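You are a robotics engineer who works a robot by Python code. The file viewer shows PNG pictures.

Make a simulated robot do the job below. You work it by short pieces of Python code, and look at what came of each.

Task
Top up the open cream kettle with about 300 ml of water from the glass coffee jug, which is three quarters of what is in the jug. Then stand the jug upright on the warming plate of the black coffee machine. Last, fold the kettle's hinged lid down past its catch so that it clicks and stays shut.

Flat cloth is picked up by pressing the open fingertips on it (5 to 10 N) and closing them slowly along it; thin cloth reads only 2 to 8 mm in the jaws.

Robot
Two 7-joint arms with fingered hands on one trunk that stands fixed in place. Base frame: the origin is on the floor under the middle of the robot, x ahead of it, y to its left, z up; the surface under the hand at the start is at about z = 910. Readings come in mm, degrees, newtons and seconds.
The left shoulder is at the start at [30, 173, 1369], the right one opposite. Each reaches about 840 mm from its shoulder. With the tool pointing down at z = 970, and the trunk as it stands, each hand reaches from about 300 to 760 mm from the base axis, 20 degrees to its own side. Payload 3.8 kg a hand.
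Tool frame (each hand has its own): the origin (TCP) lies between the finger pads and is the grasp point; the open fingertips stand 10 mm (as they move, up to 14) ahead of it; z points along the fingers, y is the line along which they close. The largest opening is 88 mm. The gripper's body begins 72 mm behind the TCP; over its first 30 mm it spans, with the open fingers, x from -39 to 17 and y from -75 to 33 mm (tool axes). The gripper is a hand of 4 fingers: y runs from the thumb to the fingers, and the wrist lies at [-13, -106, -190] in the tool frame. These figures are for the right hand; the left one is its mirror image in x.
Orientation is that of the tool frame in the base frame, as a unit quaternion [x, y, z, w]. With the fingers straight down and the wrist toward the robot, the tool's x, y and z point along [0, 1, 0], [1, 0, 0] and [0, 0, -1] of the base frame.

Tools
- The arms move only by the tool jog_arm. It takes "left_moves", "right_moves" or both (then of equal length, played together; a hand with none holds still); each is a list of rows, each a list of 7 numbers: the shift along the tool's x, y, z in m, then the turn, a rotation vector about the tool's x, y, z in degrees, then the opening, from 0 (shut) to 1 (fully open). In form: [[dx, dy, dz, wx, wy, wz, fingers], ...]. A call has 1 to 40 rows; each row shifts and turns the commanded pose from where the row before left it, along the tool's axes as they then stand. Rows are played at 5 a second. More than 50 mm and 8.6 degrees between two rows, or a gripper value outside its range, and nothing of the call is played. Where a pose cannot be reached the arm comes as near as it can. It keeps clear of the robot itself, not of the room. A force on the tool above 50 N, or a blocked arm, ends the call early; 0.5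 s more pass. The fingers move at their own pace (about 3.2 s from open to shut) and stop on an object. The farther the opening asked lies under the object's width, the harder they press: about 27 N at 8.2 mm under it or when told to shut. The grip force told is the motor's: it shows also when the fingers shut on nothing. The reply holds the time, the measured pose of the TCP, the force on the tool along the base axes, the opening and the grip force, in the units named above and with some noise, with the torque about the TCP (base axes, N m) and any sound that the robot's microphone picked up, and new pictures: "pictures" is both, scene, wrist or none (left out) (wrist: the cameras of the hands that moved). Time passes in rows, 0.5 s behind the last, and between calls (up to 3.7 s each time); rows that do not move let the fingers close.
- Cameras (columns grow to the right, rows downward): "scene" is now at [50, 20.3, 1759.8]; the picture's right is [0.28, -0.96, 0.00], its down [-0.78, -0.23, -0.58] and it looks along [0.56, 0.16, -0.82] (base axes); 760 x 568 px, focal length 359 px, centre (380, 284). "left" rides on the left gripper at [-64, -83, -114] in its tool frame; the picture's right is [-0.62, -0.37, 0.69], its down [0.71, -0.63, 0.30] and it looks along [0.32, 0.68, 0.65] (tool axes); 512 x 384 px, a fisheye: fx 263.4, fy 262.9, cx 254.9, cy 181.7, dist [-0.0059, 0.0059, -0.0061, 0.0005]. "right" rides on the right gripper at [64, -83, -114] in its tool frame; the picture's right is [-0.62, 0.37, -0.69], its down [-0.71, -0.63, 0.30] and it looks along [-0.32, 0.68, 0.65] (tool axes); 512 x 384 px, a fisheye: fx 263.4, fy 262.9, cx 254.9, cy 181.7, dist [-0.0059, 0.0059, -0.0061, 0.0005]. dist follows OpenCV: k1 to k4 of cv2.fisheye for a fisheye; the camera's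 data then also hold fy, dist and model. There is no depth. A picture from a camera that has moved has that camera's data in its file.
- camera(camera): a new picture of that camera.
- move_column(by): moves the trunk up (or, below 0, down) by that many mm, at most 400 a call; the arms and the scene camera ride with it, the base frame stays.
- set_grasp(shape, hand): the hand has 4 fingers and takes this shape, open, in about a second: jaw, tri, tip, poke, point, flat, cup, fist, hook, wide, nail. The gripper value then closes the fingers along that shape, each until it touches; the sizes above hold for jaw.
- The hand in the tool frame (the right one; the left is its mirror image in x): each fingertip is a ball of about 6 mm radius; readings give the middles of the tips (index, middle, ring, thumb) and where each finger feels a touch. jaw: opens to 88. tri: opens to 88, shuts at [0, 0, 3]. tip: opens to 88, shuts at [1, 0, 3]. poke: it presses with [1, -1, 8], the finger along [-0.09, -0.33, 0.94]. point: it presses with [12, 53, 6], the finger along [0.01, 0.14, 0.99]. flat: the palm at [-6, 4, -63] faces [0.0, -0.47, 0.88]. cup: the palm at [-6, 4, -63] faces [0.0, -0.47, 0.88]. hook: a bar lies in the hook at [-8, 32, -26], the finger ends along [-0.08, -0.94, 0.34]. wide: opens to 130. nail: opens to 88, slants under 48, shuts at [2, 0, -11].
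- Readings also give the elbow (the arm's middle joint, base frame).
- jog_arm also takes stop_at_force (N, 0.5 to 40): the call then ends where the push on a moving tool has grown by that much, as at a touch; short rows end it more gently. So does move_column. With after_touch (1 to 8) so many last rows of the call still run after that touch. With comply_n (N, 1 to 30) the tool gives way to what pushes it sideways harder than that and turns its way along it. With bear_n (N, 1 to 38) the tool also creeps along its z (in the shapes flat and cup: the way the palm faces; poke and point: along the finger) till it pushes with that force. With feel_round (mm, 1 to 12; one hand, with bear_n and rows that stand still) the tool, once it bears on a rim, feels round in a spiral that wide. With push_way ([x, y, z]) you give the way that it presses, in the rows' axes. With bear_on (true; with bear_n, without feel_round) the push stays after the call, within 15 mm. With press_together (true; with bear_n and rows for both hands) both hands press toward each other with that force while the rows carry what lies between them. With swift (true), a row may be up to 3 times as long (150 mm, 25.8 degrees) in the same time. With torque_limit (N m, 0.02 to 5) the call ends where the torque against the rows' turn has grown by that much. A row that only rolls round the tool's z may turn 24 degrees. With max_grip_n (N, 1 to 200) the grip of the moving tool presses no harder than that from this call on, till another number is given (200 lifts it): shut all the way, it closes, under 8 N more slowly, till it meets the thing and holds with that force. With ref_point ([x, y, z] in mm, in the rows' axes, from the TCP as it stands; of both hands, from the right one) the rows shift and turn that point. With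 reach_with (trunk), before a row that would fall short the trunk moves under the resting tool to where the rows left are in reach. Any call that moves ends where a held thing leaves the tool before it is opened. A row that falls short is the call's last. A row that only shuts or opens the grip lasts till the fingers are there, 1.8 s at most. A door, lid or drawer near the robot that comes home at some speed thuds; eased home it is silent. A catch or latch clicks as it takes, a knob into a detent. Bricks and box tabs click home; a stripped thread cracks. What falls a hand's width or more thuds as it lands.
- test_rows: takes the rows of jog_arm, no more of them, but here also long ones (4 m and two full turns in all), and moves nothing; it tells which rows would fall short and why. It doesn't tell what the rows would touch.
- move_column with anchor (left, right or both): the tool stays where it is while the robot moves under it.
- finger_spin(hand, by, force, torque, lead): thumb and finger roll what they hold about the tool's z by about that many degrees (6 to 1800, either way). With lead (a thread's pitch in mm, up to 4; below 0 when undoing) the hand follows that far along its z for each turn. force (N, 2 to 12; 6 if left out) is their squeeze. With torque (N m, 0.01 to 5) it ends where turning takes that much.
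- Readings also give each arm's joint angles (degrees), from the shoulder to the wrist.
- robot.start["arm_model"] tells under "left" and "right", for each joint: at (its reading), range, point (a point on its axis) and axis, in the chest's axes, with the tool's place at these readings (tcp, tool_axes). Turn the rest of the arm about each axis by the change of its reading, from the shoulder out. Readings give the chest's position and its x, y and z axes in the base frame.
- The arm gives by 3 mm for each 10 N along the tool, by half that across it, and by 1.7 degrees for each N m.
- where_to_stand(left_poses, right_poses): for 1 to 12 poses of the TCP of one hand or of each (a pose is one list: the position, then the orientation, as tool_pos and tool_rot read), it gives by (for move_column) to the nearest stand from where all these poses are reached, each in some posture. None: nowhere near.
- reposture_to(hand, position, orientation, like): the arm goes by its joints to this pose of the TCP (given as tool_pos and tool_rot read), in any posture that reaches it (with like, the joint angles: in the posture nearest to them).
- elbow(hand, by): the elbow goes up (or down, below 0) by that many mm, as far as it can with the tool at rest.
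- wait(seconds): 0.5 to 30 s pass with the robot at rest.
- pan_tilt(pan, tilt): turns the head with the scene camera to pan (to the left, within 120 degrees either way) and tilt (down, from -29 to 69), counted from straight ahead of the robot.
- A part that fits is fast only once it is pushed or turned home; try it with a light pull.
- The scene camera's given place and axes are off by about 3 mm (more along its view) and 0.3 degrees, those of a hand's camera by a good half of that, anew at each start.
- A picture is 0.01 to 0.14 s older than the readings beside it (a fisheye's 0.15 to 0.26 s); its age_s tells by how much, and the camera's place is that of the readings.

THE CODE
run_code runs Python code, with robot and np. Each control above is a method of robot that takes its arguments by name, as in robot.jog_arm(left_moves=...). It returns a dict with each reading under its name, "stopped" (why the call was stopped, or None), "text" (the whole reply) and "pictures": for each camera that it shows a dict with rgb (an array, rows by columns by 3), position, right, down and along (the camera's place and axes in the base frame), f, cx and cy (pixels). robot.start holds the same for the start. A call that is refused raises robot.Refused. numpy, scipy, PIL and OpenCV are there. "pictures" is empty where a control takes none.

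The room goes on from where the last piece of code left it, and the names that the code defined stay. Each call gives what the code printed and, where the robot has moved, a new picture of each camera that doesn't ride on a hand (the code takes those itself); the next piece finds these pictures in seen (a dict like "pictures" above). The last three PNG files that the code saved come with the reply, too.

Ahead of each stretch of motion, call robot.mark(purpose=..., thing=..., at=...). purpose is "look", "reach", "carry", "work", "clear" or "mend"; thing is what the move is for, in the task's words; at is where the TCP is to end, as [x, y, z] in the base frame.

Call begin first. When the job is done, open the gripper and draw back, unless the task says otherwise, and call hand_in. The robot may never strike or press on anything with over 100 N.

Request:
begin()

```text
The code runs in /workdir/runs/start0.
t: 0.0
left_tool_pos: [506.6, 297.7, 1420.6]
left_tool_rot: [0.707, 0.707, 0.0, -0.001]
left_force: [0.2, -0.1, 0.1]
left_ft_torque: [0.01, 0.0, 0.0]
left_opening: 87.8
left_grip_force: 0.0
left_shape: jaw
left_fingertips: [[-4.9, 49.6, 2.7], [8.1, 50.3, 3.5], [22.5, 49.7, 0.8], [0.1, -49.5, 0.7]]
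left_joint angles: [6.5, 7.1, -0.4, 97.5, -19.3, 36.9, -2.2]
left_elbow: [108.1, 291.1, 1663.5]
right_tool_pos: [468.8, -160.8, 1395.5]
right_tool_rot: [0.707, 0.707, 0.0, 0.0]
right_force: [-0.3, -0.1, 0.2]
right_ft_torque: [-0.01, 0.02, -0.03]
right_opening: 87.3
right_grip_force: 0.0
right_shape: jaw
right_fingertips: [[5.0, 48.6, 1.5], [-9.3, 50.0, 3.4], [-22.6, 50.7, -0.3], [-0.2, -49.8, 1.6]]
right_joint angles: [5.7, 5.3, 19.5, 114.2, -47.9, 35.6, 40.2]
right_elbow: [93.5, -277.3, 1668.7]
trunk travel left (down, up): [-376.0, 214.0]
chest position: [-0.0, -0.7, 1369.3]
chest axes: [[1.0, 0.0, -0.0002], [0.0, 1.0, 0.0], [0.0002, 0.0, 1.0]]
head pan, tilt: [16.2, 54.7]
at 0 s; pictures: scene
```

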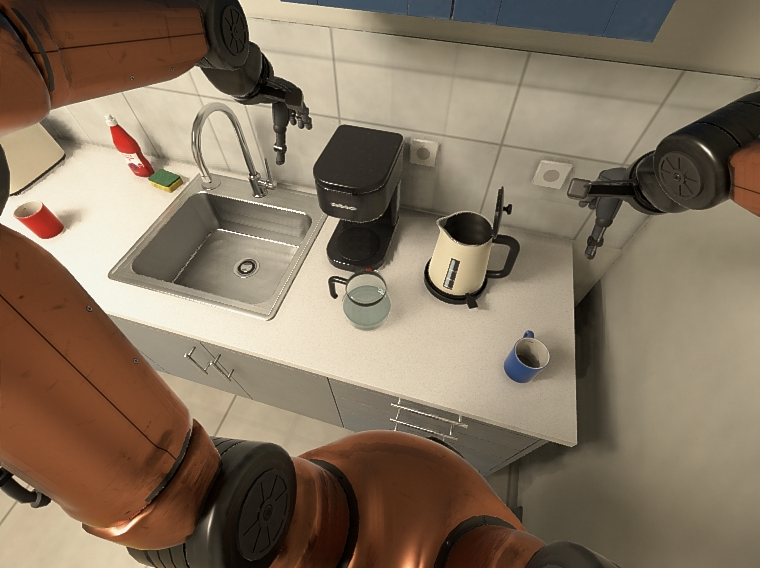

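```python
import cv2, json
from PIL import Image
print(robot.start.keys())
print(json.dumps(robot.start['arm_model'],default=str)[:4000])
def save(a,name,box=None,s=1):
    if box: a=a[box[1]:box[3],box[0]:box[2]]
    a=cv2.resize(np.ascontiguousarray(a),None,fx=s,fy=s,interpolation=cv2.INTER_CUBIC)
    Image.fromarray(a).save(name)
r=robot.camera(camera='scene'); P0=r['pictures']['scene']
print({k:v for k,v in P0.items() if k!='rgb'})
save(P0['rgb'],'a.png',(300,110,560,350),4)
L0=robot.camera(camera='left')['pictures']['left']; R0=robot.camera(camera='right')['pictures']['right']
print({k:v for k,v in L0.items() if k!='rgb'})
print({k:v for k,v in R0.items() if k!='rgb'})
save(L0['rgb'],'l.png',s=2);save(R0['rgb'],'r.png',s=2)
```

```text
dict_keys(['stopped', 'text', 't', 'left_tool_pos', 'left_tool_rot', 'left_force', 'left_ft_torque', 'left_opening', 'left_grip_force', 'left_shape', 'left_fingertips', 'left_joint angles', 'left_elbow', 'right_tool_pos', 'right_tool_rot', 'right_force', 'right_ft_torque', 'right_opening', 'right_grip_force', 'right_shape', 'right_fingertips', 'right_joint angles', 'right_elbow', 'trunk travel left (down, up)', 'chest position', 'chest axes', 'head pan, tilt', 'pictures', 'arm_model'])
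{"left": {"at": [6.51, 7.12, -0.44, 97.53, -19.3, 36.88, -2.23], "range": [[-129.0, 129.0], [-84.0, 118.0], [-147.0, 147.0], [2.0, 147.0], [-164.0, 164.0], [-115.0, 115.0], [-172.0, 172.0]], "point": [[29.7, 119.2, -148.3], [29.7, 173.4, 0.3], [41.6, 207.6, 90.0], [104.3, 289.8, 293.7], [204.7, 304.8, 299.1], [399.0, 309.5, 242.9], [441.2, 309.6, 187.0]], "axis": [[-0.0002, 0.3429, 0.9394], [-0.1132, 0.9333, -0.3407], [-0.123, -0.3534, -0.9274], [-0.1208, 0.9328, -0.3395], [-0.9604, -0.0233, 0.2777], [-0.031, 0.9992, -0.0234], [-0.602, 0.0, 0.7985]], "slides": [false, false, false, false, false, false, false], "tcp": [505.0, 297.0, 53.1], "tool_axes": [[0.0001, 1.0, 0.0001], [1.0, -0.0001, 0.0002], [0.0002, 0.0001, -1.0]]}, "right": {"at": [5.72, 5.3, 19.53, 114.21, -47.88, 35.58, 40.17], "range": [[-129.0, 129.0], [-84.0, 118.0], [-147.0, 147.0], [2.0, 147.0], [-164.0, 164.0], [-115.0, 115.0], [-172.0, 172.0]], "point": [[29.7, -119.3, -148.3], [29.7, -173.5, 0.3], [38.6, -207.3, 90.4], [93.6, -277.3, 300.8], [191.0, -249.2, 294.6], [361.9, -173.2, 217.4], [404.1, -173.2, 161.5]], "axis": [[0.0002, 0.3429, -0.9394], [0.0996, 0.9347, 0.3412], [0.0917, -0.3501, 0.9322], [-0.2373, 0.9015, 0.3619], [0.8445, 0.3756, -0.3819], [-0.5153, 0.7641, -0.3881], [0.6019, 0.0003, -0.7986]], "slides": [false, false, false, false, false, false, false], "tcp": [467.9, -160.5, 27.6], "tool_axes": [[-0.0002, 1.0, 0.0002], [1.0, 0.0002, 0.0001], [0.0001, 0.0002, -1.0]]}}
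{'position': array([  50. ,   20.3, 1759.8]), 'right': array([ 0.2789, -0.9603,  0.    ]), 'down': array([-0.7836, -0.2276, -0.5781]), 'along': array([ 0.5552,  0.1613, -0.816 ]), 'f': 358.9, 'cx': 380.0, 'cy': 284.0, 'age_s': 0.115}
{'position': array([ 420.1,  231.9, 1535.2]), 'right': array([-0.3697, -0.6197, -0.6923]), 'down': array([-0.6302,  0.7147, -0.3033]), 'along': array([ 0.6828,  0.3242, -0.6547]), 'f': 263.4, 'cx': 254.9, 'cy': 181.7, 'fy': 262.9, 'dist': array([-0.0059,  0.0059, -0.0061,  0.0005]), 'model': 'fisheye', 'age_s': 0.201}
{'position': array([ 385.5,  -95.7, 1510.6]), 'right': array([ 0.3684, -0.62  ,  0.6927]), 'down': array([-0.6305, -0.7142, -0.3039]), 'along': array([ 0.6832, -0.3249, -0.654 ]), 'f': 263.4, 'cx': 254.9, 'cy': 181.7, 'fy': 262.9, 'dist': array([-0.0059,  0.0059, -0.0061,  0.0005]), 'model': 'fisheye', 'age_s': 0.18}
at 0 s; pictures: a.png, l.png, r.png
```

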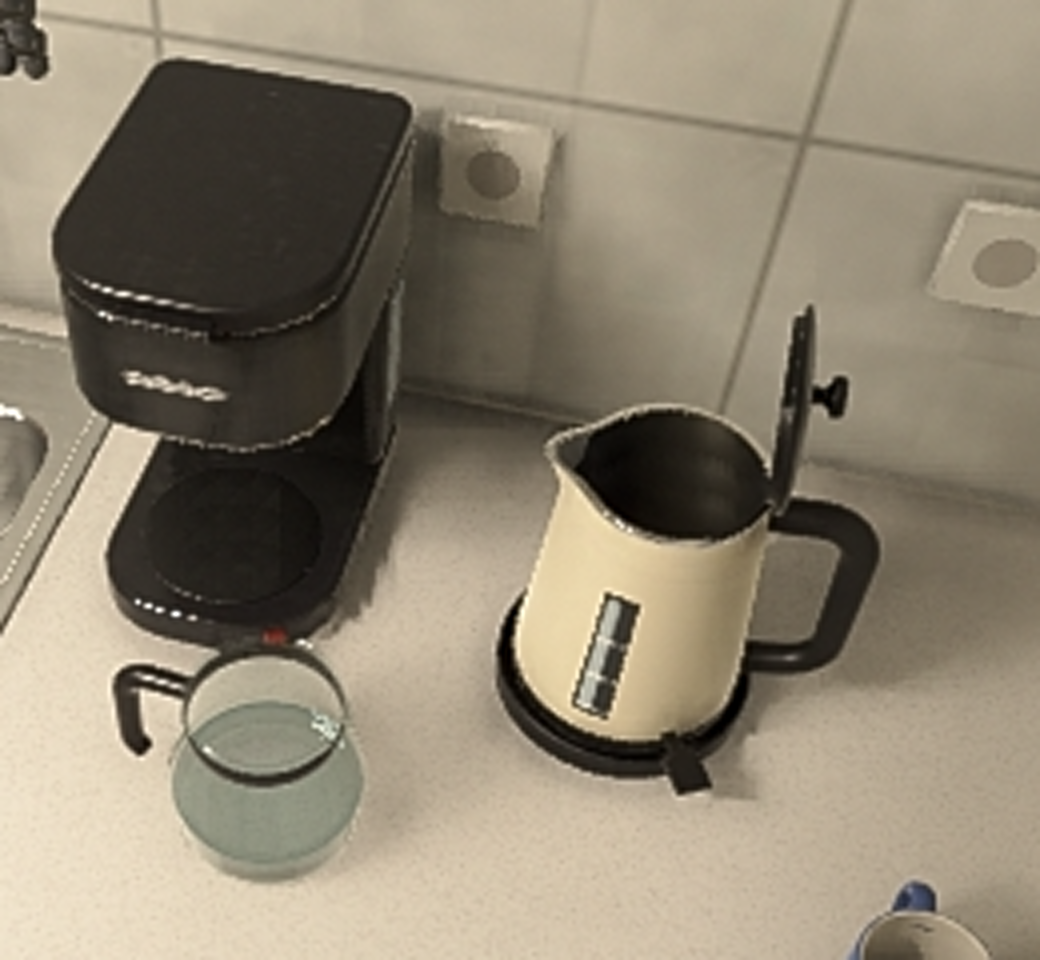

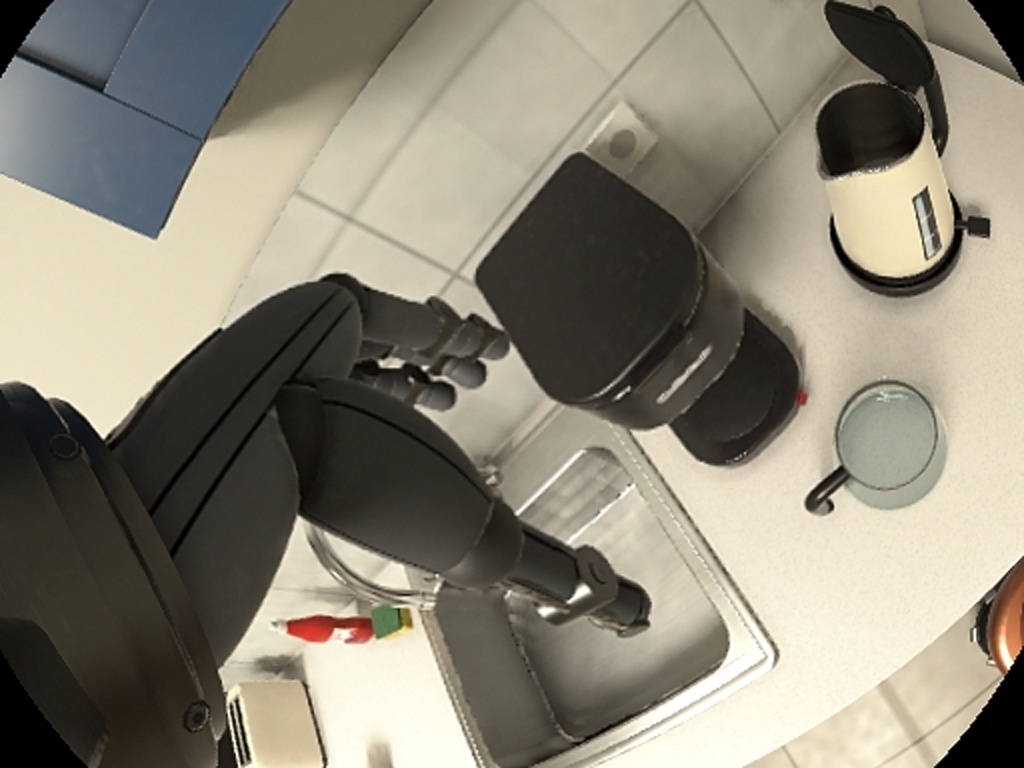

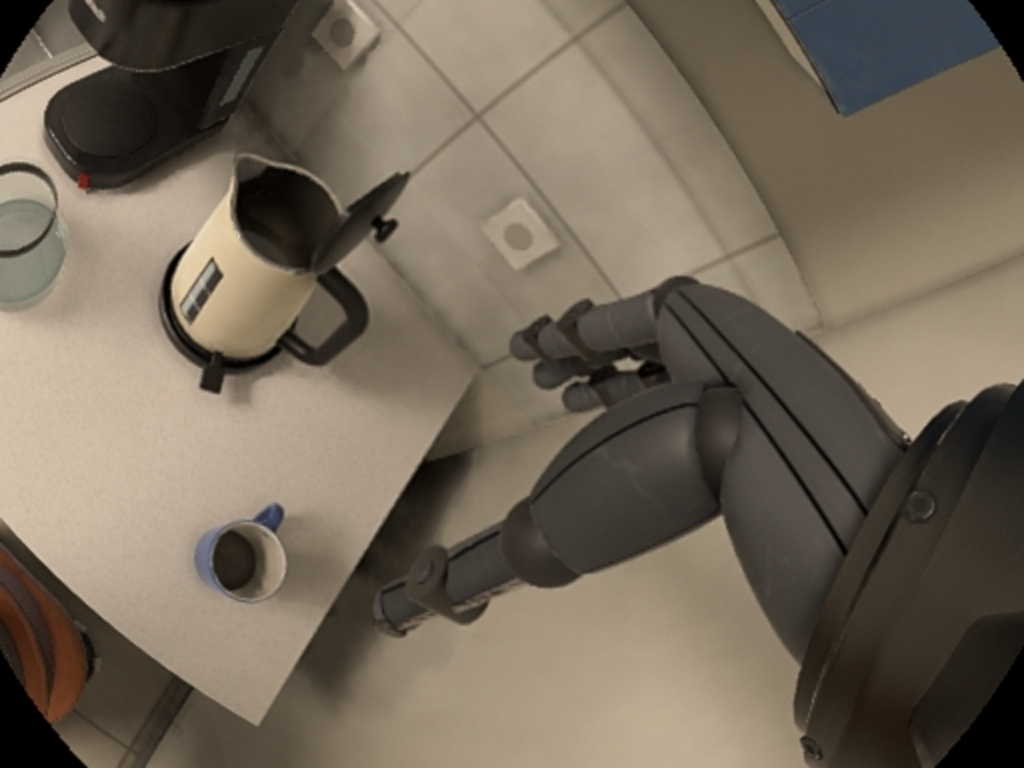

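```python
from scipy.spatial.transform import Rotation as Rot, Slerp
from scipy.optimize import least_squares
np.set_printoptions(precision=3,suppress=True,linewidth=160)
def ray(P,u,v):
    if P.get('model')=='fisheye':
        x=(u-P['cx'])/P['f']; y=(v-P['cy'])/P['fy']; td=np.hypot(x,y); k=P['dist']; th=td
        for i in range(20): th=td/(1+k[0]*th**2+k[1]*th**4+k[2]*th**6+k[3]*th**8)
        d=np.array([np.sin(th)*x/max(td,1e-9),np.sin(th)*y/max(td,1e-9),np.cos(th)])
    else:
        d=np.array([(u-P['cx'])/P['f'],(v-P['cy'])/P['f'],1.])
    d=d[0]*P['right']+d[1]*P['down']+d[2]*P['along']; return d/np.linalg.norm(d)
def proj(P,X):
    X=np.atleast_2d(X)-P['position']; x=X@P['right'];y=X@P['down'];z=X@P['along']
    if P.get('model')=='fisheye':
        r=np.hypot(x,y);th=np.arctan2(r,z);k=P['dist'];td=th*(1+k[0]*th**2+k[1]*th**4+k[2]*th**6+k[3]*th**8)
        return np.c_[P['cx']+P['f']*td*x/r,P['cy']+P['fy']*td*y/r]
    return np.c_[P['cx']+P['f']*x/z,P['cy']+P['f']*y/z]
def onz(P,u,v,z):
    d=ray(P,u,v);return P['position']+d*(z-P['position'][2])/d[2]
def tri(*obs):
    A=np.zeros((3,3));b=np.zeros(3)
    for P,u,v in obs:
        d=ray(P,u,v);M=np.eye(3)-np.outer(d,d);A+=M;b+=M@P['position']
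    X=np.linalg.solve(A,b)
    return X,[np.round(proj(P,X)[0]-[u,v],1).tolist() for P,u,v in obs]
def avgcam(c,n=6):
    ps=[robot.camera(camera=c)['pictures'][c] for i in range(n)]
    P=dict(ps[-1]);P['rgb']=np.mean([p['rgb'] for p in ps],0).astype(np.uint8)
    for k in ['position','right','down','along']: P[k]=np.mean([p[k] for p in ps],0)
    return P
def zoom(P,name,box,s,curves=[],gamma=1,grid=10):
    a=P['rgb'][box[1]:box[3],box[0]:box[2]]
    a=(255*(a/255.)**gamma).astype(np.uint8)
    a=cv2.resize(np.ascontiguousarray(a),None,fx=s,fy=s,interpolation=cv2.INTER_CUBIC)
    # continuous coords: pixel i covers [i,i+1)
    if grid:
      for u in range((box[0]//grid+1)*grid,box[2],grid):
        x=int((u-box[0])*s);cv2.line(a,(x,0),(x,8),(255,0,0),1);cv2.putText(a,str(u),(x-12,20),0,0.4,(255,0,0),1)
      for v in range((box[1]//grid+1)*grid,box[3],grid):
        y=int((v-box[1])*s);cv2.line(a,(0,y),(8,y),(255,0,0),1);cv2.putText(a,str(v),(10,y+4),0,0.4,(255,0,0),1)
    cols=[(255,0,0),(0,255,0),(0,120,255),(255,255,0),(255,0,255),(0,255,255)]
    for i,c in enumerate(curves):
        for p in proj(P,c):
            cv2.circle(a,(int(round((p[0]-box[0])*s)),int(round((p[1]-box[1])*s))),1 if len(c)>8 else 3,cols[i%6],-1)
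    Image.fromarray(a).save(name)
P0=avgcam('scene');L0=avgcam('left');R0=avgcam('right')
zoom(P0,'a.png',(320,255,400,335),12)
zoom(L0,'l.png',(395,180,480,265),12)
zoom(R0,'r.png',(0,70,85,160),11)
print(robot.camera(camera='scene')['text'])
```

```text
taken
at 0 s; pictures: a.png, l.png, r.png
```

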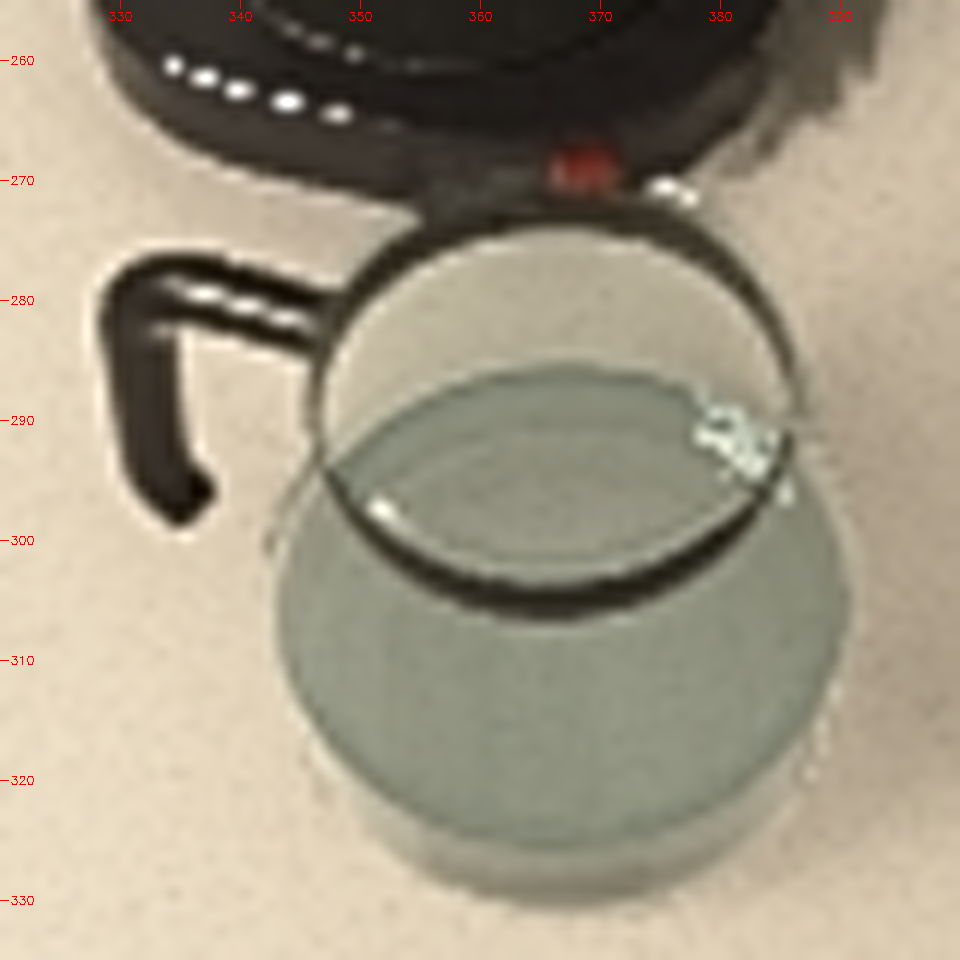

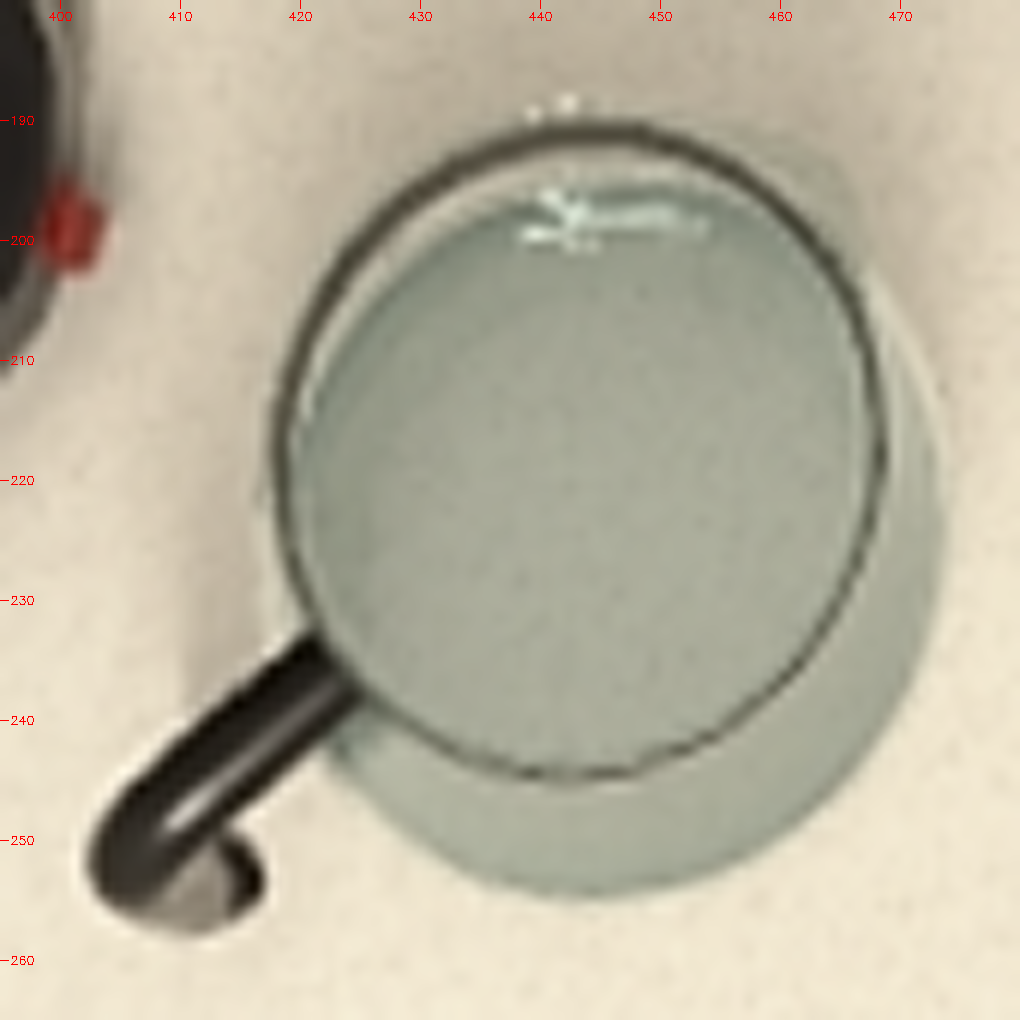

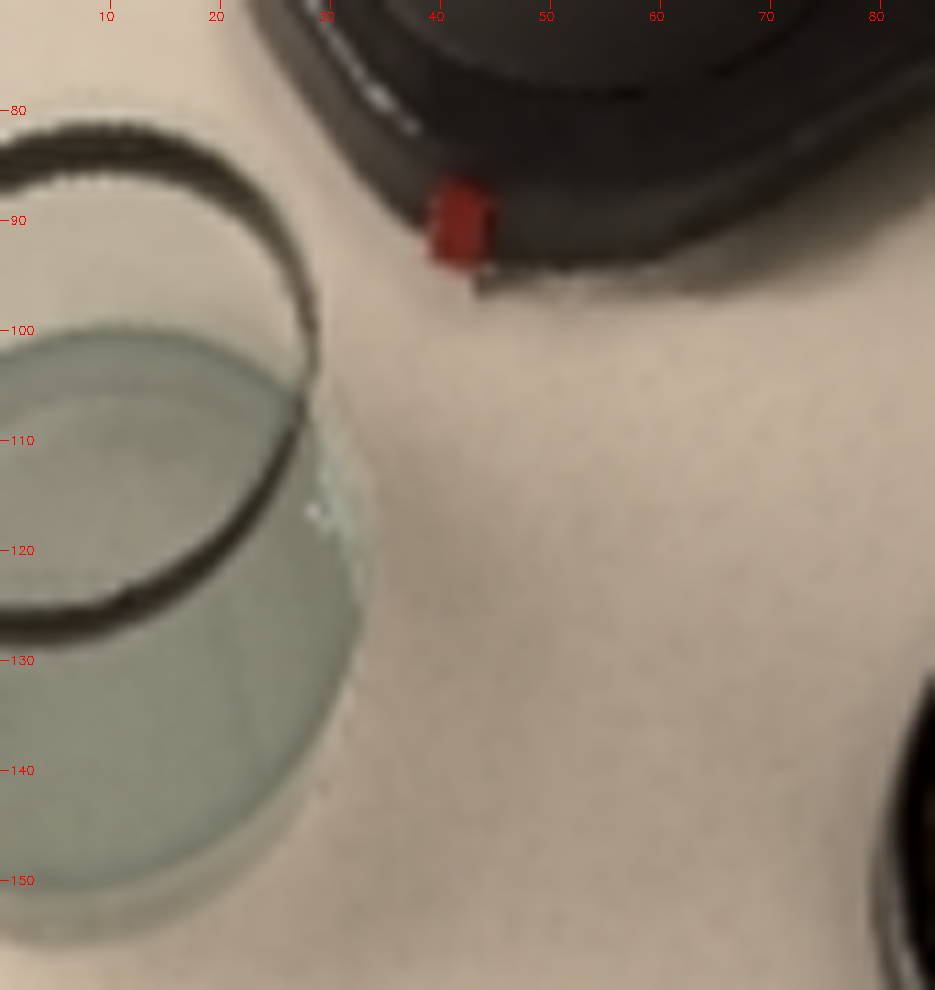

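```python
def zp(box,s,pts): return [(box[0]+x/s,box[1]+y/s) for x,y in pts]
def circ(c,r,n=90):
    t=np.linspace(0,2*np.pi,n,endpoint=False);return np.c_[c[0]+r*np.cos(t),c[1]+r*np.sin(t),np.full(n,c[2])]
def fitcirc(obs,x0):
    def res(x):
        return [np.hypot(*(onz(P,u,v,x[2])[:2]-x[:2]))-x[3] for P,pts in obs for u,v in pts]
    s=least_squares(res,x0);return s.x,np.round(s.fun,1)
bS=(320,255);bL=(395,180);bR=(0,70)
print('red',tri((P0,*zp(bS,12,[(583,170)])[0]),(L0,*zp(bL,12,[(73,230)])[0]),(R0,*zp(bR,11,[(460,225)])[0])))
collar=[(P0,zp(bS,12,[(313,400),(560,601),(797,410),(570,211),(400,550),(720,545),(380,272),(740,278)])),
(L0,zp(bL,12,[(281,450),(600,133),(880,450),(570,775),(380,222),(800,230),(790,672),(400,718)])),
(R0,zp(bR,11,[(105,148),(313,350),(40,625),(250,200),(240,520)]))]
print('collar',fitcirc(collar,[500,180,1030,50]))
water=[(P0,zp(bS,12,[(277,610),(560,853),(850,600),(570,364),(370,780),(760,778),(400,410)])),
(L0,zp(bL,12,[(630,183),(943,540),(590,898),(400,820),(850,780),(380,310)])),
(R0,zp(bR,11,[(120,325),(363,590),(70,892),(270,800),(260,370)]))]
print('water',fitcirc(water,[500,180,960,60]))
print('handle corner',tri((P0,*zp(bS,12,[(150,292)])[0]),(L0,*zp(bL,12,[(140,850)])[0])))
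print('handle root',tri((P0,*zp(bS,12,[(325,323)])[0]),(L0,*zp(bL,12,[(340,665)])[0])))
print('handle end',tri((P0,*zp(bS,12,[(185,495)])[0]),(L0,*zp(bL,12,[(220,872)])[0])))
zoom(P0,'a.png',(415,175,530,315),7)
zoom(L0,'l.png',(395,0,510,155),6)
zoom(R0,'r.png',(70,65,215,205),7)
```

```text
red (array([642.219, 225.866, 939.829]), [[0.2, 2.0], [-0.6, -1.7], [-0.4, -1.7]])
collar (array([ 518.78 ,  191.986, 1035.193,   48.918]), array([ 0.3, -2.8,  0.9,  1.9, -3.7, -1.6,  1.8,  1.8, -0.5, -2.9,  0.7,  2.5, -2. , -2. ,  2.2,  1.6, -3.7,  2. ,  2.1, -0.7,  2.2]))
water (array([517.275, 191.414, 960.429,  62.109]), array([ 0.5, -2. ,  0.3,  3.4, -3.5, -2.4,  3. , -3.3, -0.8,  2.3,  1.2,  1.6, -3.2, -3.6,  2.3,  1.9,  3.9, -1.7]))
handle corner (array([ 520.867,  282.416, 1037.779]), [[-0.9, 0.2], [0.4, -1.1]])
handle root (array([ 518.072,  241.415, 1046.538]), [[-0.5, 0.1], [0.2, -0.7]])
handle end (array([523.005, 283.007, 958.253]), [[-0.5, 0.1], [0.2, -0.5]])
at 0 s; pictures: a.png, l.png, r.png
```

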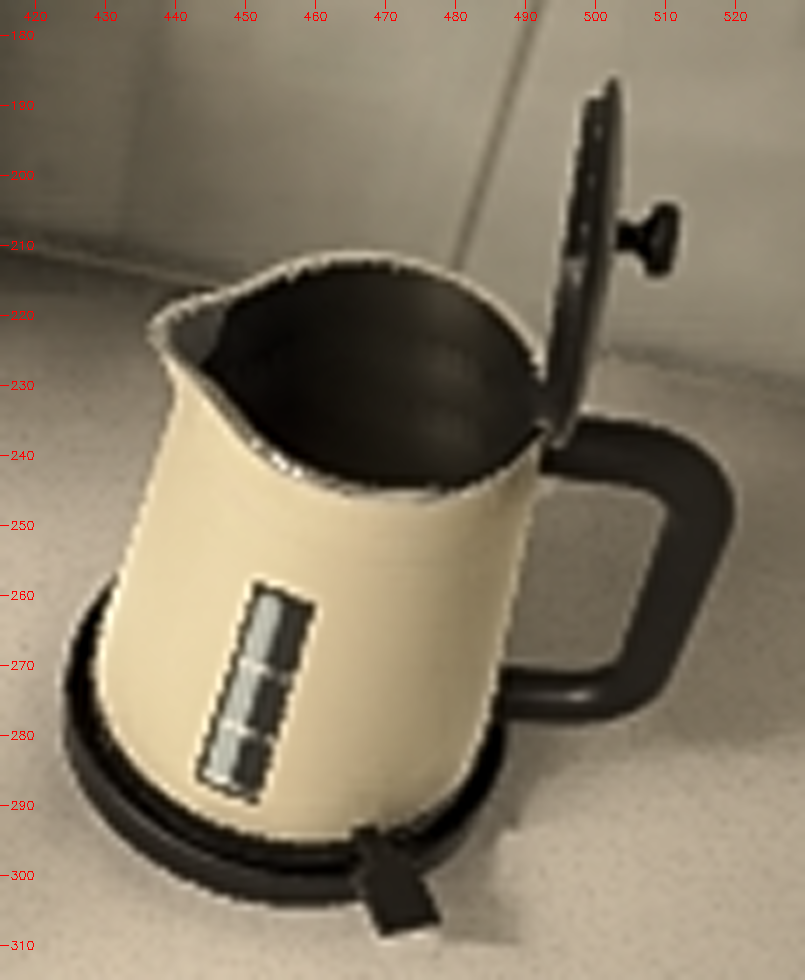

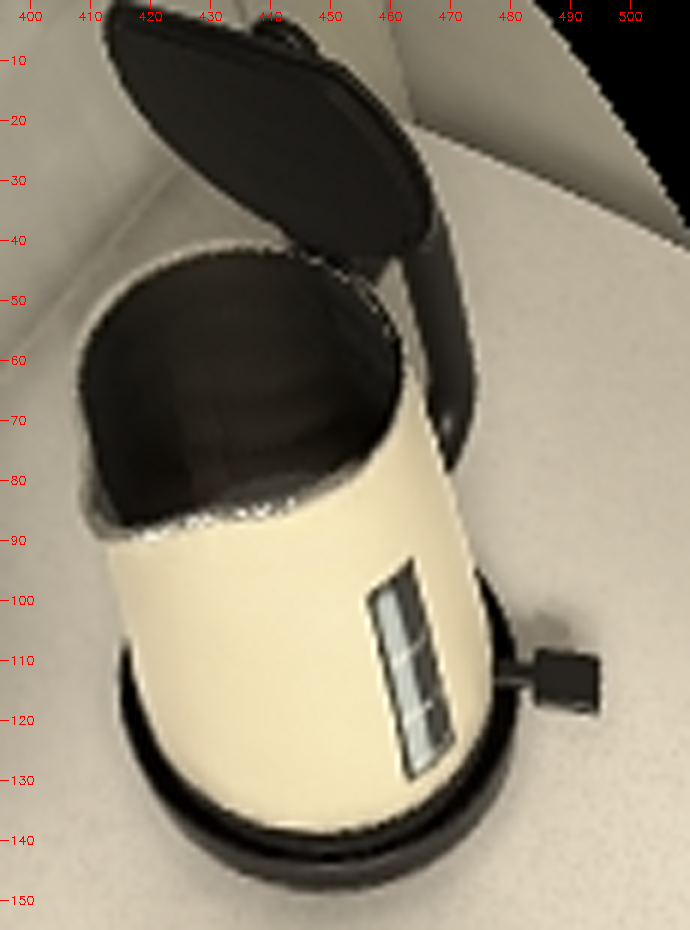

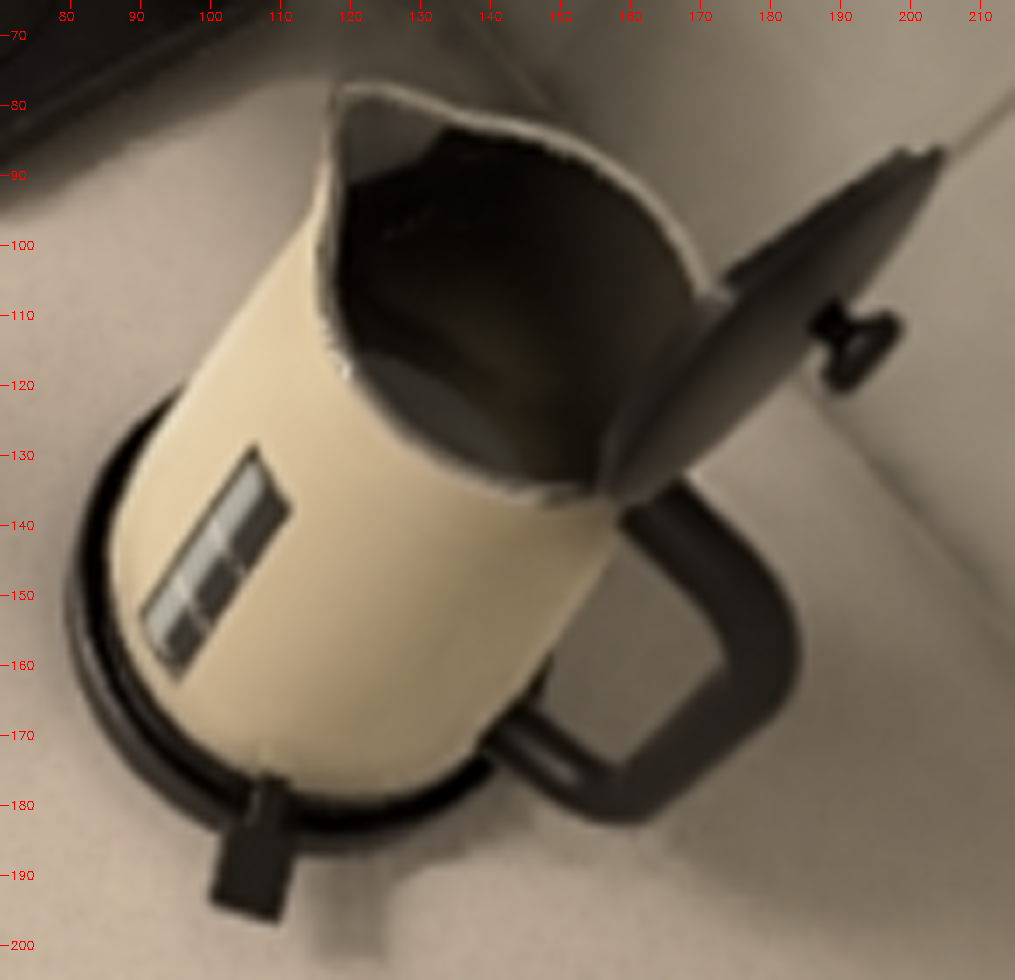

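```python
zoom(P0,'a.png',(300,115,420,280),6,gamma=0.5)
zoom(L0,'l.png',(230,65,415,245),5.5,gamma=0.5)
zoom(R0,'r.png',(10,0,170,105),7,gamma=0.5)
```

```text
at 0 s; pictures: a.png, l.png, r.png
```

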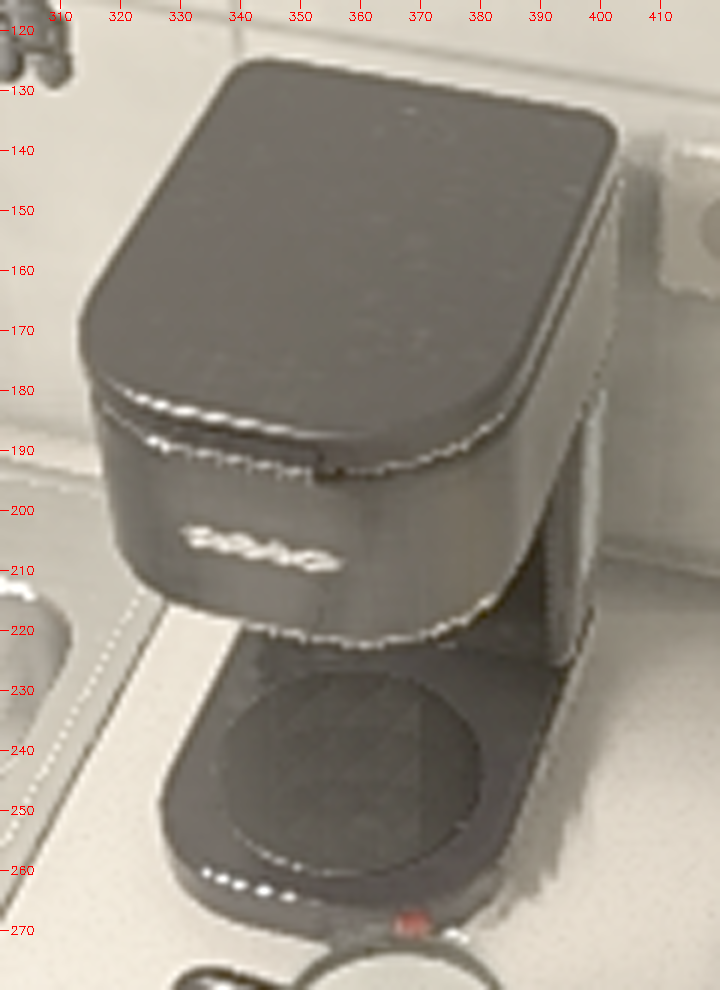

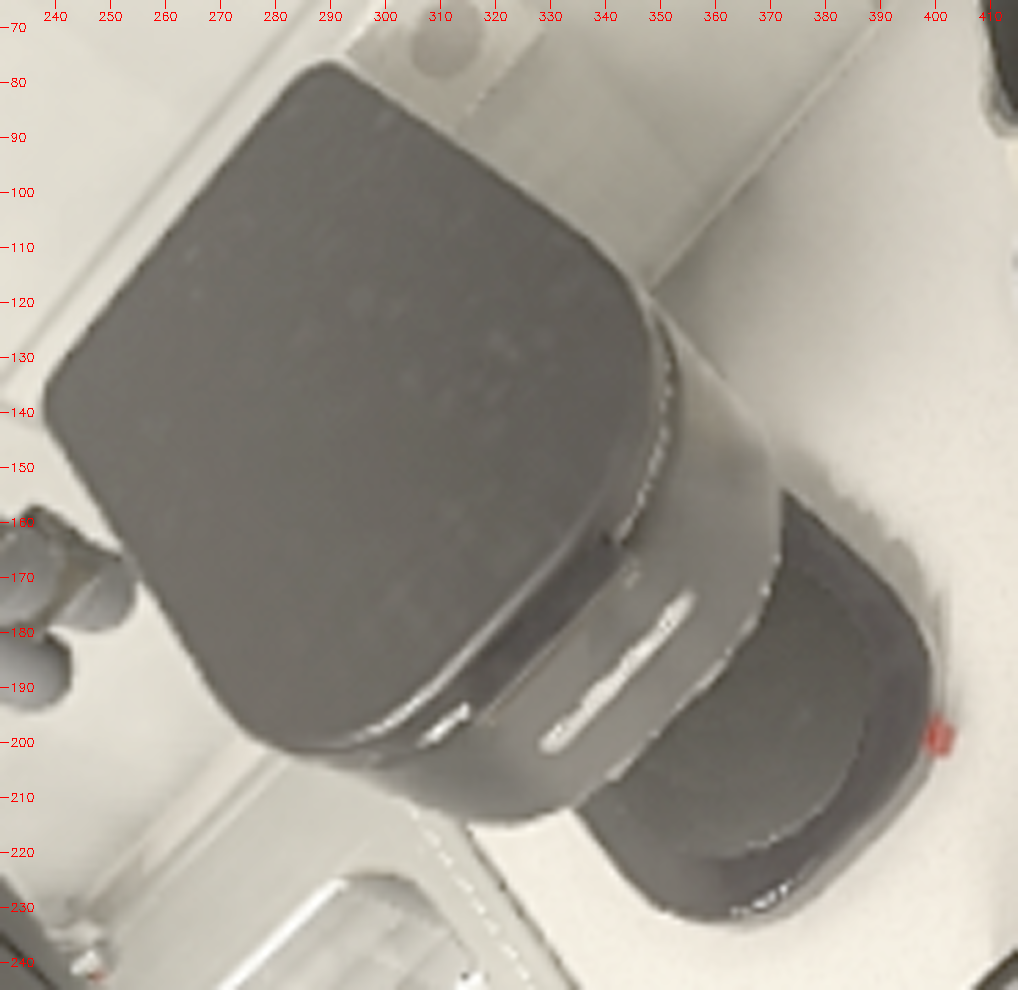

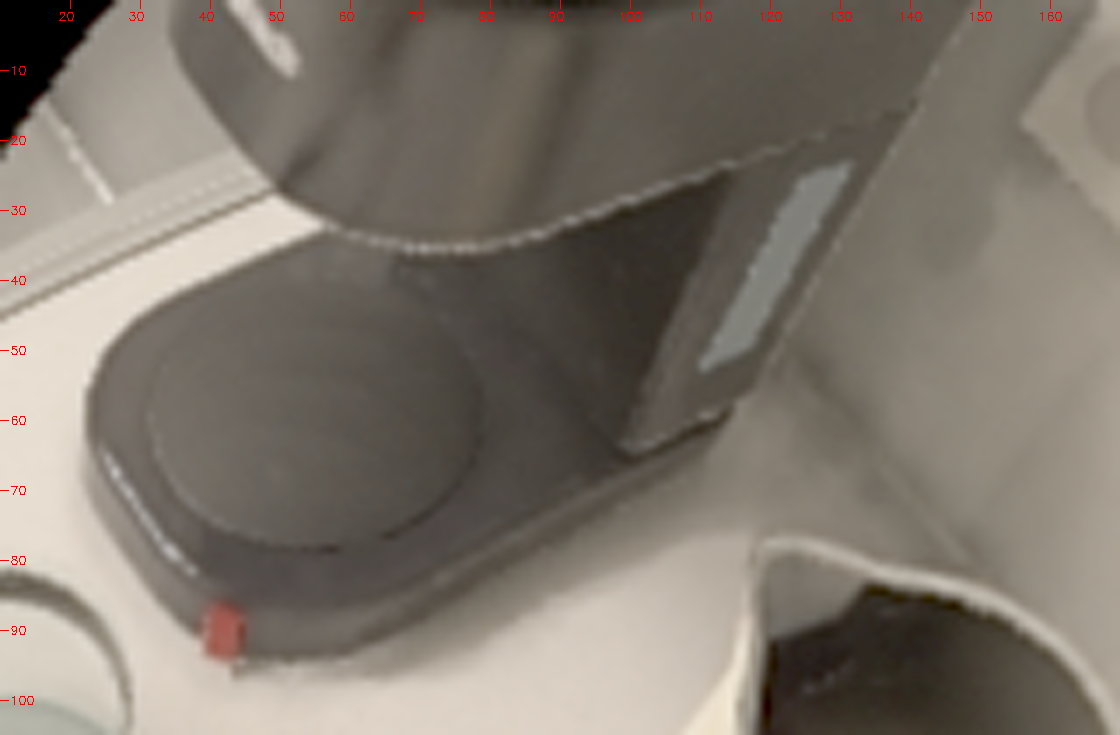

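```python
kS=lambda *p:zp((415,175),7,p);kL=lambda *p:zp((395,0),6,p);kR=lambda *p:zp((70,65),7,p)
mS=lambda *p:zp((300,115),6,p);mL=lambda *p:zp((230,65),5.5,p);mR=lambda *p:zp((10,0),7,p)
C=[]
C.append(dict(S=zp(bS,12,[(583,170)])[0],L=zp(bL,12,[(73,230)])[0],R=zp(bR,11,[(460,225)])[0]))
for s,l,r_ in zip(kS((256,583),(314,603),(256,802),(198,778),(155,325),(384,935),(441,923)),kL((368,594),(412,560),(454,742),(410,782),(95,530),(598,712),(597,651)),kR((253,446),(292,510),(177,682),(140,622),(340,92),(210,903),(280,922))): C.append(dict(S=s,L=l,R=r_))
C.append(dict(S=(423.5,153.7),L=mL((446,42))[0],R=(171,15.7)))
C.append(dict(S=(551,175.5),R=(259,118.5)))
C.append(dict(S=(577,445),R=(129.3,363)))
C.append(dict(S=kS((672,240))[0],R=kR((870,352))[0]))
C.append(dict(S=mS((340,562))[0],L=mL((692,595))[0],R=mR((296,74))[0]))
C.append(dict(S=mS((183,537))[0],L=mL((545,750))[0]))
C.append(dict(S=zp(bS,12,[(555,405)])[0],L=zp(bL,12,[(581,453)])[0]))
C.append(dict(S=zp(bS,12,[(563,606)])[0],L=zp(bL,12,[(611,540)])[0]))
C.append(dict(S=mS((566,666))[0],R=mR((632,452))[0]))
def adj(P,x):
    Q=dict(P);R=Rot.from_rotvec(np.radians(x[3:6])).as_matrix()
    Q['position']=P['position']+x[:3]
    for k in['right','down','along']:Q[k]=R@P[k]
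    if P.get('model')=='fisheye': Q['cx']=P['cx']+.5;Q['cy']=P['cy']+.5
    return Q
def res(x):
    cams=dict(S=adj(P0,x[:6]),L=adj(L0,x[6:12]),R=adj(R0,x[12:]))
    r=[]
    for c in C:
        X,_=tri(*[(cams[k],*v) for k,v in c.items()])
        for k,v in c.items(): r+=list((proj(cams[k],X)[0]-v)/0.4)
    return np.r_[r,x/np.array([3.5]*3+[.3]*3+([2]*3+[.2]*3)*2)]
s=least_squares(res,np.zeros(18),loss='soft_l1');xa=s.x;print(xa.reshape(3,6))
S1,L1,R1=adj(P0,xa[:6]),adj(L0,xa[6:12]),adj(R0,xa[12:]);cams=dict(S=S1,L=L1,R=R1)
for c in C: print(tri(*[(cams[k],*v) for k,v in c.items()]))
sub=lambda o:[(Q,p) for Q,(_,p) in zip([S1,L1,R1],o)]
print('collar',fitcirc(sub(collar),[500,180,1030,50]))
print('water',fitcirc(sub(water),[500,180,960,60]))
print('handle corner',tri((S1,*zp(bS,12,[(150,292)])[0]),(L1,*zp(bL,12,[(140,850)])[0])))
print('handle root',tri((S1,*zp(bS,12,[(325,323)])[0]),(L1,*zp(bL,12,[(340,665)])[0])))
print('handle end',tri((S1,*zp(bS,12,[(185,495)])[0]),(L1,*zp(bL,12,[(220,872)])[0])))
print('plate',fitcirc([(S1,mS((482,770),(360,672),(217,770),(335,876),(250,845),(440,850),(440,697))),(L1,mL((872,680),(720,857),(800,828),(850,765),(840,600))),(R1,mR((150,420),(482,410),(320,551),(430,510),(200,510),(420,305)))],[700,270,950,60]))
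print('kettle rim',fitcirc([(S1,kS((370,257),(460,280),(520,335),(400,495),(480,483),(320,478))),(L1,kL((230,243),(130,280),(80,370),(405,370),(380,305),(370,455))),(R1,kR((560,143),(640,195),(690,265),(345,365),(420,455),(520,495)))],[640,-20,1100,55]))
print('kettle base',fitcirc([(S1,kS((63,690),(100,800),(190,882),(290,907))),(L1,kL((120,720),(180,830),(320,892),(450,835))),(R1,kR((66,610),(100,735),(190,820),(330,855)))],[640,-20,915,80]))
```

```text
[[ 0.23  -0.77  -0.777 -0.093  0.199  0.226]
 [ 0.144  0.392 -0.796 -0.022 -0.068 -0.051]
 [-0.22  -0.139  1.134  0.115 -0.003 -0.038]]
(array([642.228, 227.261, 938.51 ]), [[0.2, 0.6], [-0.2, -0.4], [-0.1, -0.5]])
(array([ 635.453,    7.959, 1075.225]), [[0.2, -0.1], [0.0, 0.3], [-0.1, -0.1]])
(array([ 631.134,  -12.709, 1075.44 ]), [[0.1, 0.2], [-0.2, -0.3], [-0.3, -0.0]])
(array([619.757, -11.769, 968.759]), [[-0.0, -0.0], [-0.0, -0.0], [-0.0, 0.1]])
(array([625.416,  11.485, 966.215]), [[-0.1, 0.2], [-0.0, -0.2], [0.0, -0.2]])
(array([ 696.461,   63.46 , 1126.959]), [[-0.0, -0.1], [0.5, 0.6], [0.6, -0.4]])
(array([584.301, -68.013, 952.987]), [[-0.3, 0.1], [0.0, -0.3], [0.1, 0.0]])
(array([596.547, -88.378, 954.46 ]), [[0.1, -0.4], [0.2, 0.6], [0.3, 0.1]])
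(array([ 928.303,  151.104, 1145.788]), [[-0.2, -0.4], [0.1, -0.1], [-0.2, 0.3]])
(array([ 967.891, -203.808, 1118.912]), [[-0.1, 0.1], [0.1, -0.0]])
(array([ 328.735, -347.955,  914.773]), [[-0.0, -0.0], [0.0, -0.0]])
(array([ 693.149,  -89.878, 1211.264]), [[-0.1, -0.3], [-0.2, 0.4]])
(array([ 645.4  ,  252.1  , 1163.699]), [[0.1, 0.2], [-0.2, -0.1], [-0.1, -0.1]])
(array([ 645.301,  317.843, 1161.118]), [[0.5, -0.2], [-0.1, 0.7]])
(array([ 519.149,  193.055, 1028.653]), [[-0.2, 0.0], [0.0, -0.2]])
(array([519.097, 193.614, 950.106]), [[-0.1, 0.0], [0.0, -0.1]])
(array([813.797, 198.101, 956.556]), [[-0.0, -0.1], [-0.0, 0.1]])
collar (array([ 519.395,  193.215, 1031.843,   48.946]), array([-0. ,  0.4,  1.3, -1.6, -1.3,  0.9, -0.7, -0.2,  0.2, -0.3,  0.3,  0.5,  0.4, -0.7,  0.5,  0.2,  0.5,  0.6, -1.1,  1. , -1.1]))
water (array([518.426, 192.942, 955.736,  62.187]), array([ 0.3,  1.4,  0.7, -0.2, -1.2,  0.4, -0. , -0.4, -0.7,  0.3, -0.3,  0.2, -1. ,  0.7,  0.3, -1.1,  0.3,  0.3]))
handle corner (array([ 525.061,  285.095, 1024.281]), [[-0.4, 0.1], [0.2, -0.5]])
handle root (array([ 521.675,  243.018, 1034.69 ]), [[0.0, -0.0], [-0.0, 0.0]])
handle end (array([527.482, 285.75 , 942.785]), [[0.0, -0.0], [-0.0, 0.1]])
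plate (array([719.115, 284.59 , 951.698,  67.028]), array([-0.5, -0.4, -1.7,  1.3,  0.1,  2.6, -0.5,  0.1,  1.3,  0. , -1.9,  0.7,  0.5, -0.6, -0. , -1. , -1.9,  1.9]))
kettle rim (array([ 693.875,  -15.34 , 1128.712,   56.585]), array([ 0.2,  0.3, -2.1, -0.8,  0.3, -1.3, -0.3,  0.6, -0.9,  0.3, -0.8,  0.5,  0.1,  0.7,  0.7, -0.4,  1.4,  1.4]))
kettle base (array([700.352, -17.021, 919.656,  91.82 ]), array([-0.7, -2.6,  1.3,  0.9,  1.2, -0.8,  1.5, -3.6,  0.9,  2.8,  1. , -1.7]))
at 0 s; pictures: none, as the robot has not moved
```

```python
J=np.array([519.2,193.2])
for p in zp(bL,12,[(340,665),(240,748),(160,822),(312,635),(365,693),(200,725),(250,785)]): 
    X=onz(L1,*p,1031);print(X,np.degrees(np.arctan2(X[1]-J[1],X[0]-J[0])),np.hypot(*(X[:2]-J)))
def onplane(P,u,v,p0,n):
    d=ray(P,u,v);return P['position']+d*((p0-P['position'])@n)/(d@n)
for az in (86,88,90):
    a=np.radians(az);e=np.array([np.cos(a),np.sin(a),0]);n=np.array([-e[1],e[0],0]);p0=np.r_[J,0]
    print(az,[ (round((X-p0)@e,1),round(X[2],1)) for X in [onplane(S1,*p,p0,n) for p in zp(bS,12,[(325,323),(250,303),(180,288),(145,298),(137,330),(145,400),(160,470),(197,505)])]])
def enh(P,name,box,s):
    a=P['rgb'][box[1]:box[3],box[0]:box[2]].astype(float)
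    c=(a[...,0]-a[...,1])/(a.sum(-1)+1)
    c=cv2.GaussianBlur(c,(0,0),0.6)
    lo,hi=np.percentile(c,25),np.percentile(c,97)
    c=np.clip((c-lo)/(hi-lo),0,1)*255
    Q=dict(P);Q['rgb']=P['rgb'].copy();Q['rgb'][box[1]:box[3],box[0]:box[2]]=c[...,None]
    zoom(Q,name,box,s)
enh(P0,'a.png',(320,255,400,335),12)
enh(L0,'l.png',(395,180,480,265),12)
enh(R0,'r.png',(0,70,85,160),11)
```

```text
[ 522.451  243.057 1031.   ] 86.26870953323322 49.96252480359914
[ 524.134  263.155 1031.   ] 85.96556514228728 70.12841140208963
[ 524.337  280.067 1031.   ] 86.61549185459376 87.0183948869913
[ 529.194  243.32  1031.   ] 78.72246917562052 51.10642679812301
[ 516.319  242.928 1031.   ] 93.316254746272 49.81165351600278
[ 531.463  265.656 1031.   ] 80.39389445192863 73.48648659508
[ 518.59   265.608 1031.   ] 90.48281594257742 72.41076777087352
86 [(np.float64(50.5), np.float64(1033.0)), (np.float64(67.6), np.float64(1031.8)), (np.float64(83.8), np.float64(1029.3)), (np.float64(92.8), np.float64(1021.4)), (np.float64(96.3), np.float64(1008.0)), (np.float64(97.6), np.float64(980.8)), (np.float64(97.2), np.float64(953.3)), (np.float64(89.2), np.float64(943.2))]
88 [(np.float64(49.5), np.float64(1035.8)), (np.float64(66.2), np.float64(1035.5)), (np.float64(82.0), np.float64(1033.9)), (np.float64(90.8), np.float64(1026.5)), (np.float64(94.1), np.float64(1013.4)), (np.float64(95.5), np.float64(986.5)), (np.float64(95.1), np.float64(959.1)), (np.float64(87.3), np.float64(948.6))]
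90 [(np.float64(48.7), np.float64(1038.4)), (np.float64(65.0), np.float64(1039.1)), (np.float64(80.4), np.float64(1038.3)), (np.float64(88.9), np.float64(1031.4)), (np.float64(92.2), np.float64(1018.6)), (np.float64(93.5), np.float64(992.0)), (np.float64(93.1), np.float64(964.7)), (np.float64(85.6), np.float64(953.8))]
at 0 s; pictures: a.png, l.png, r.png
```

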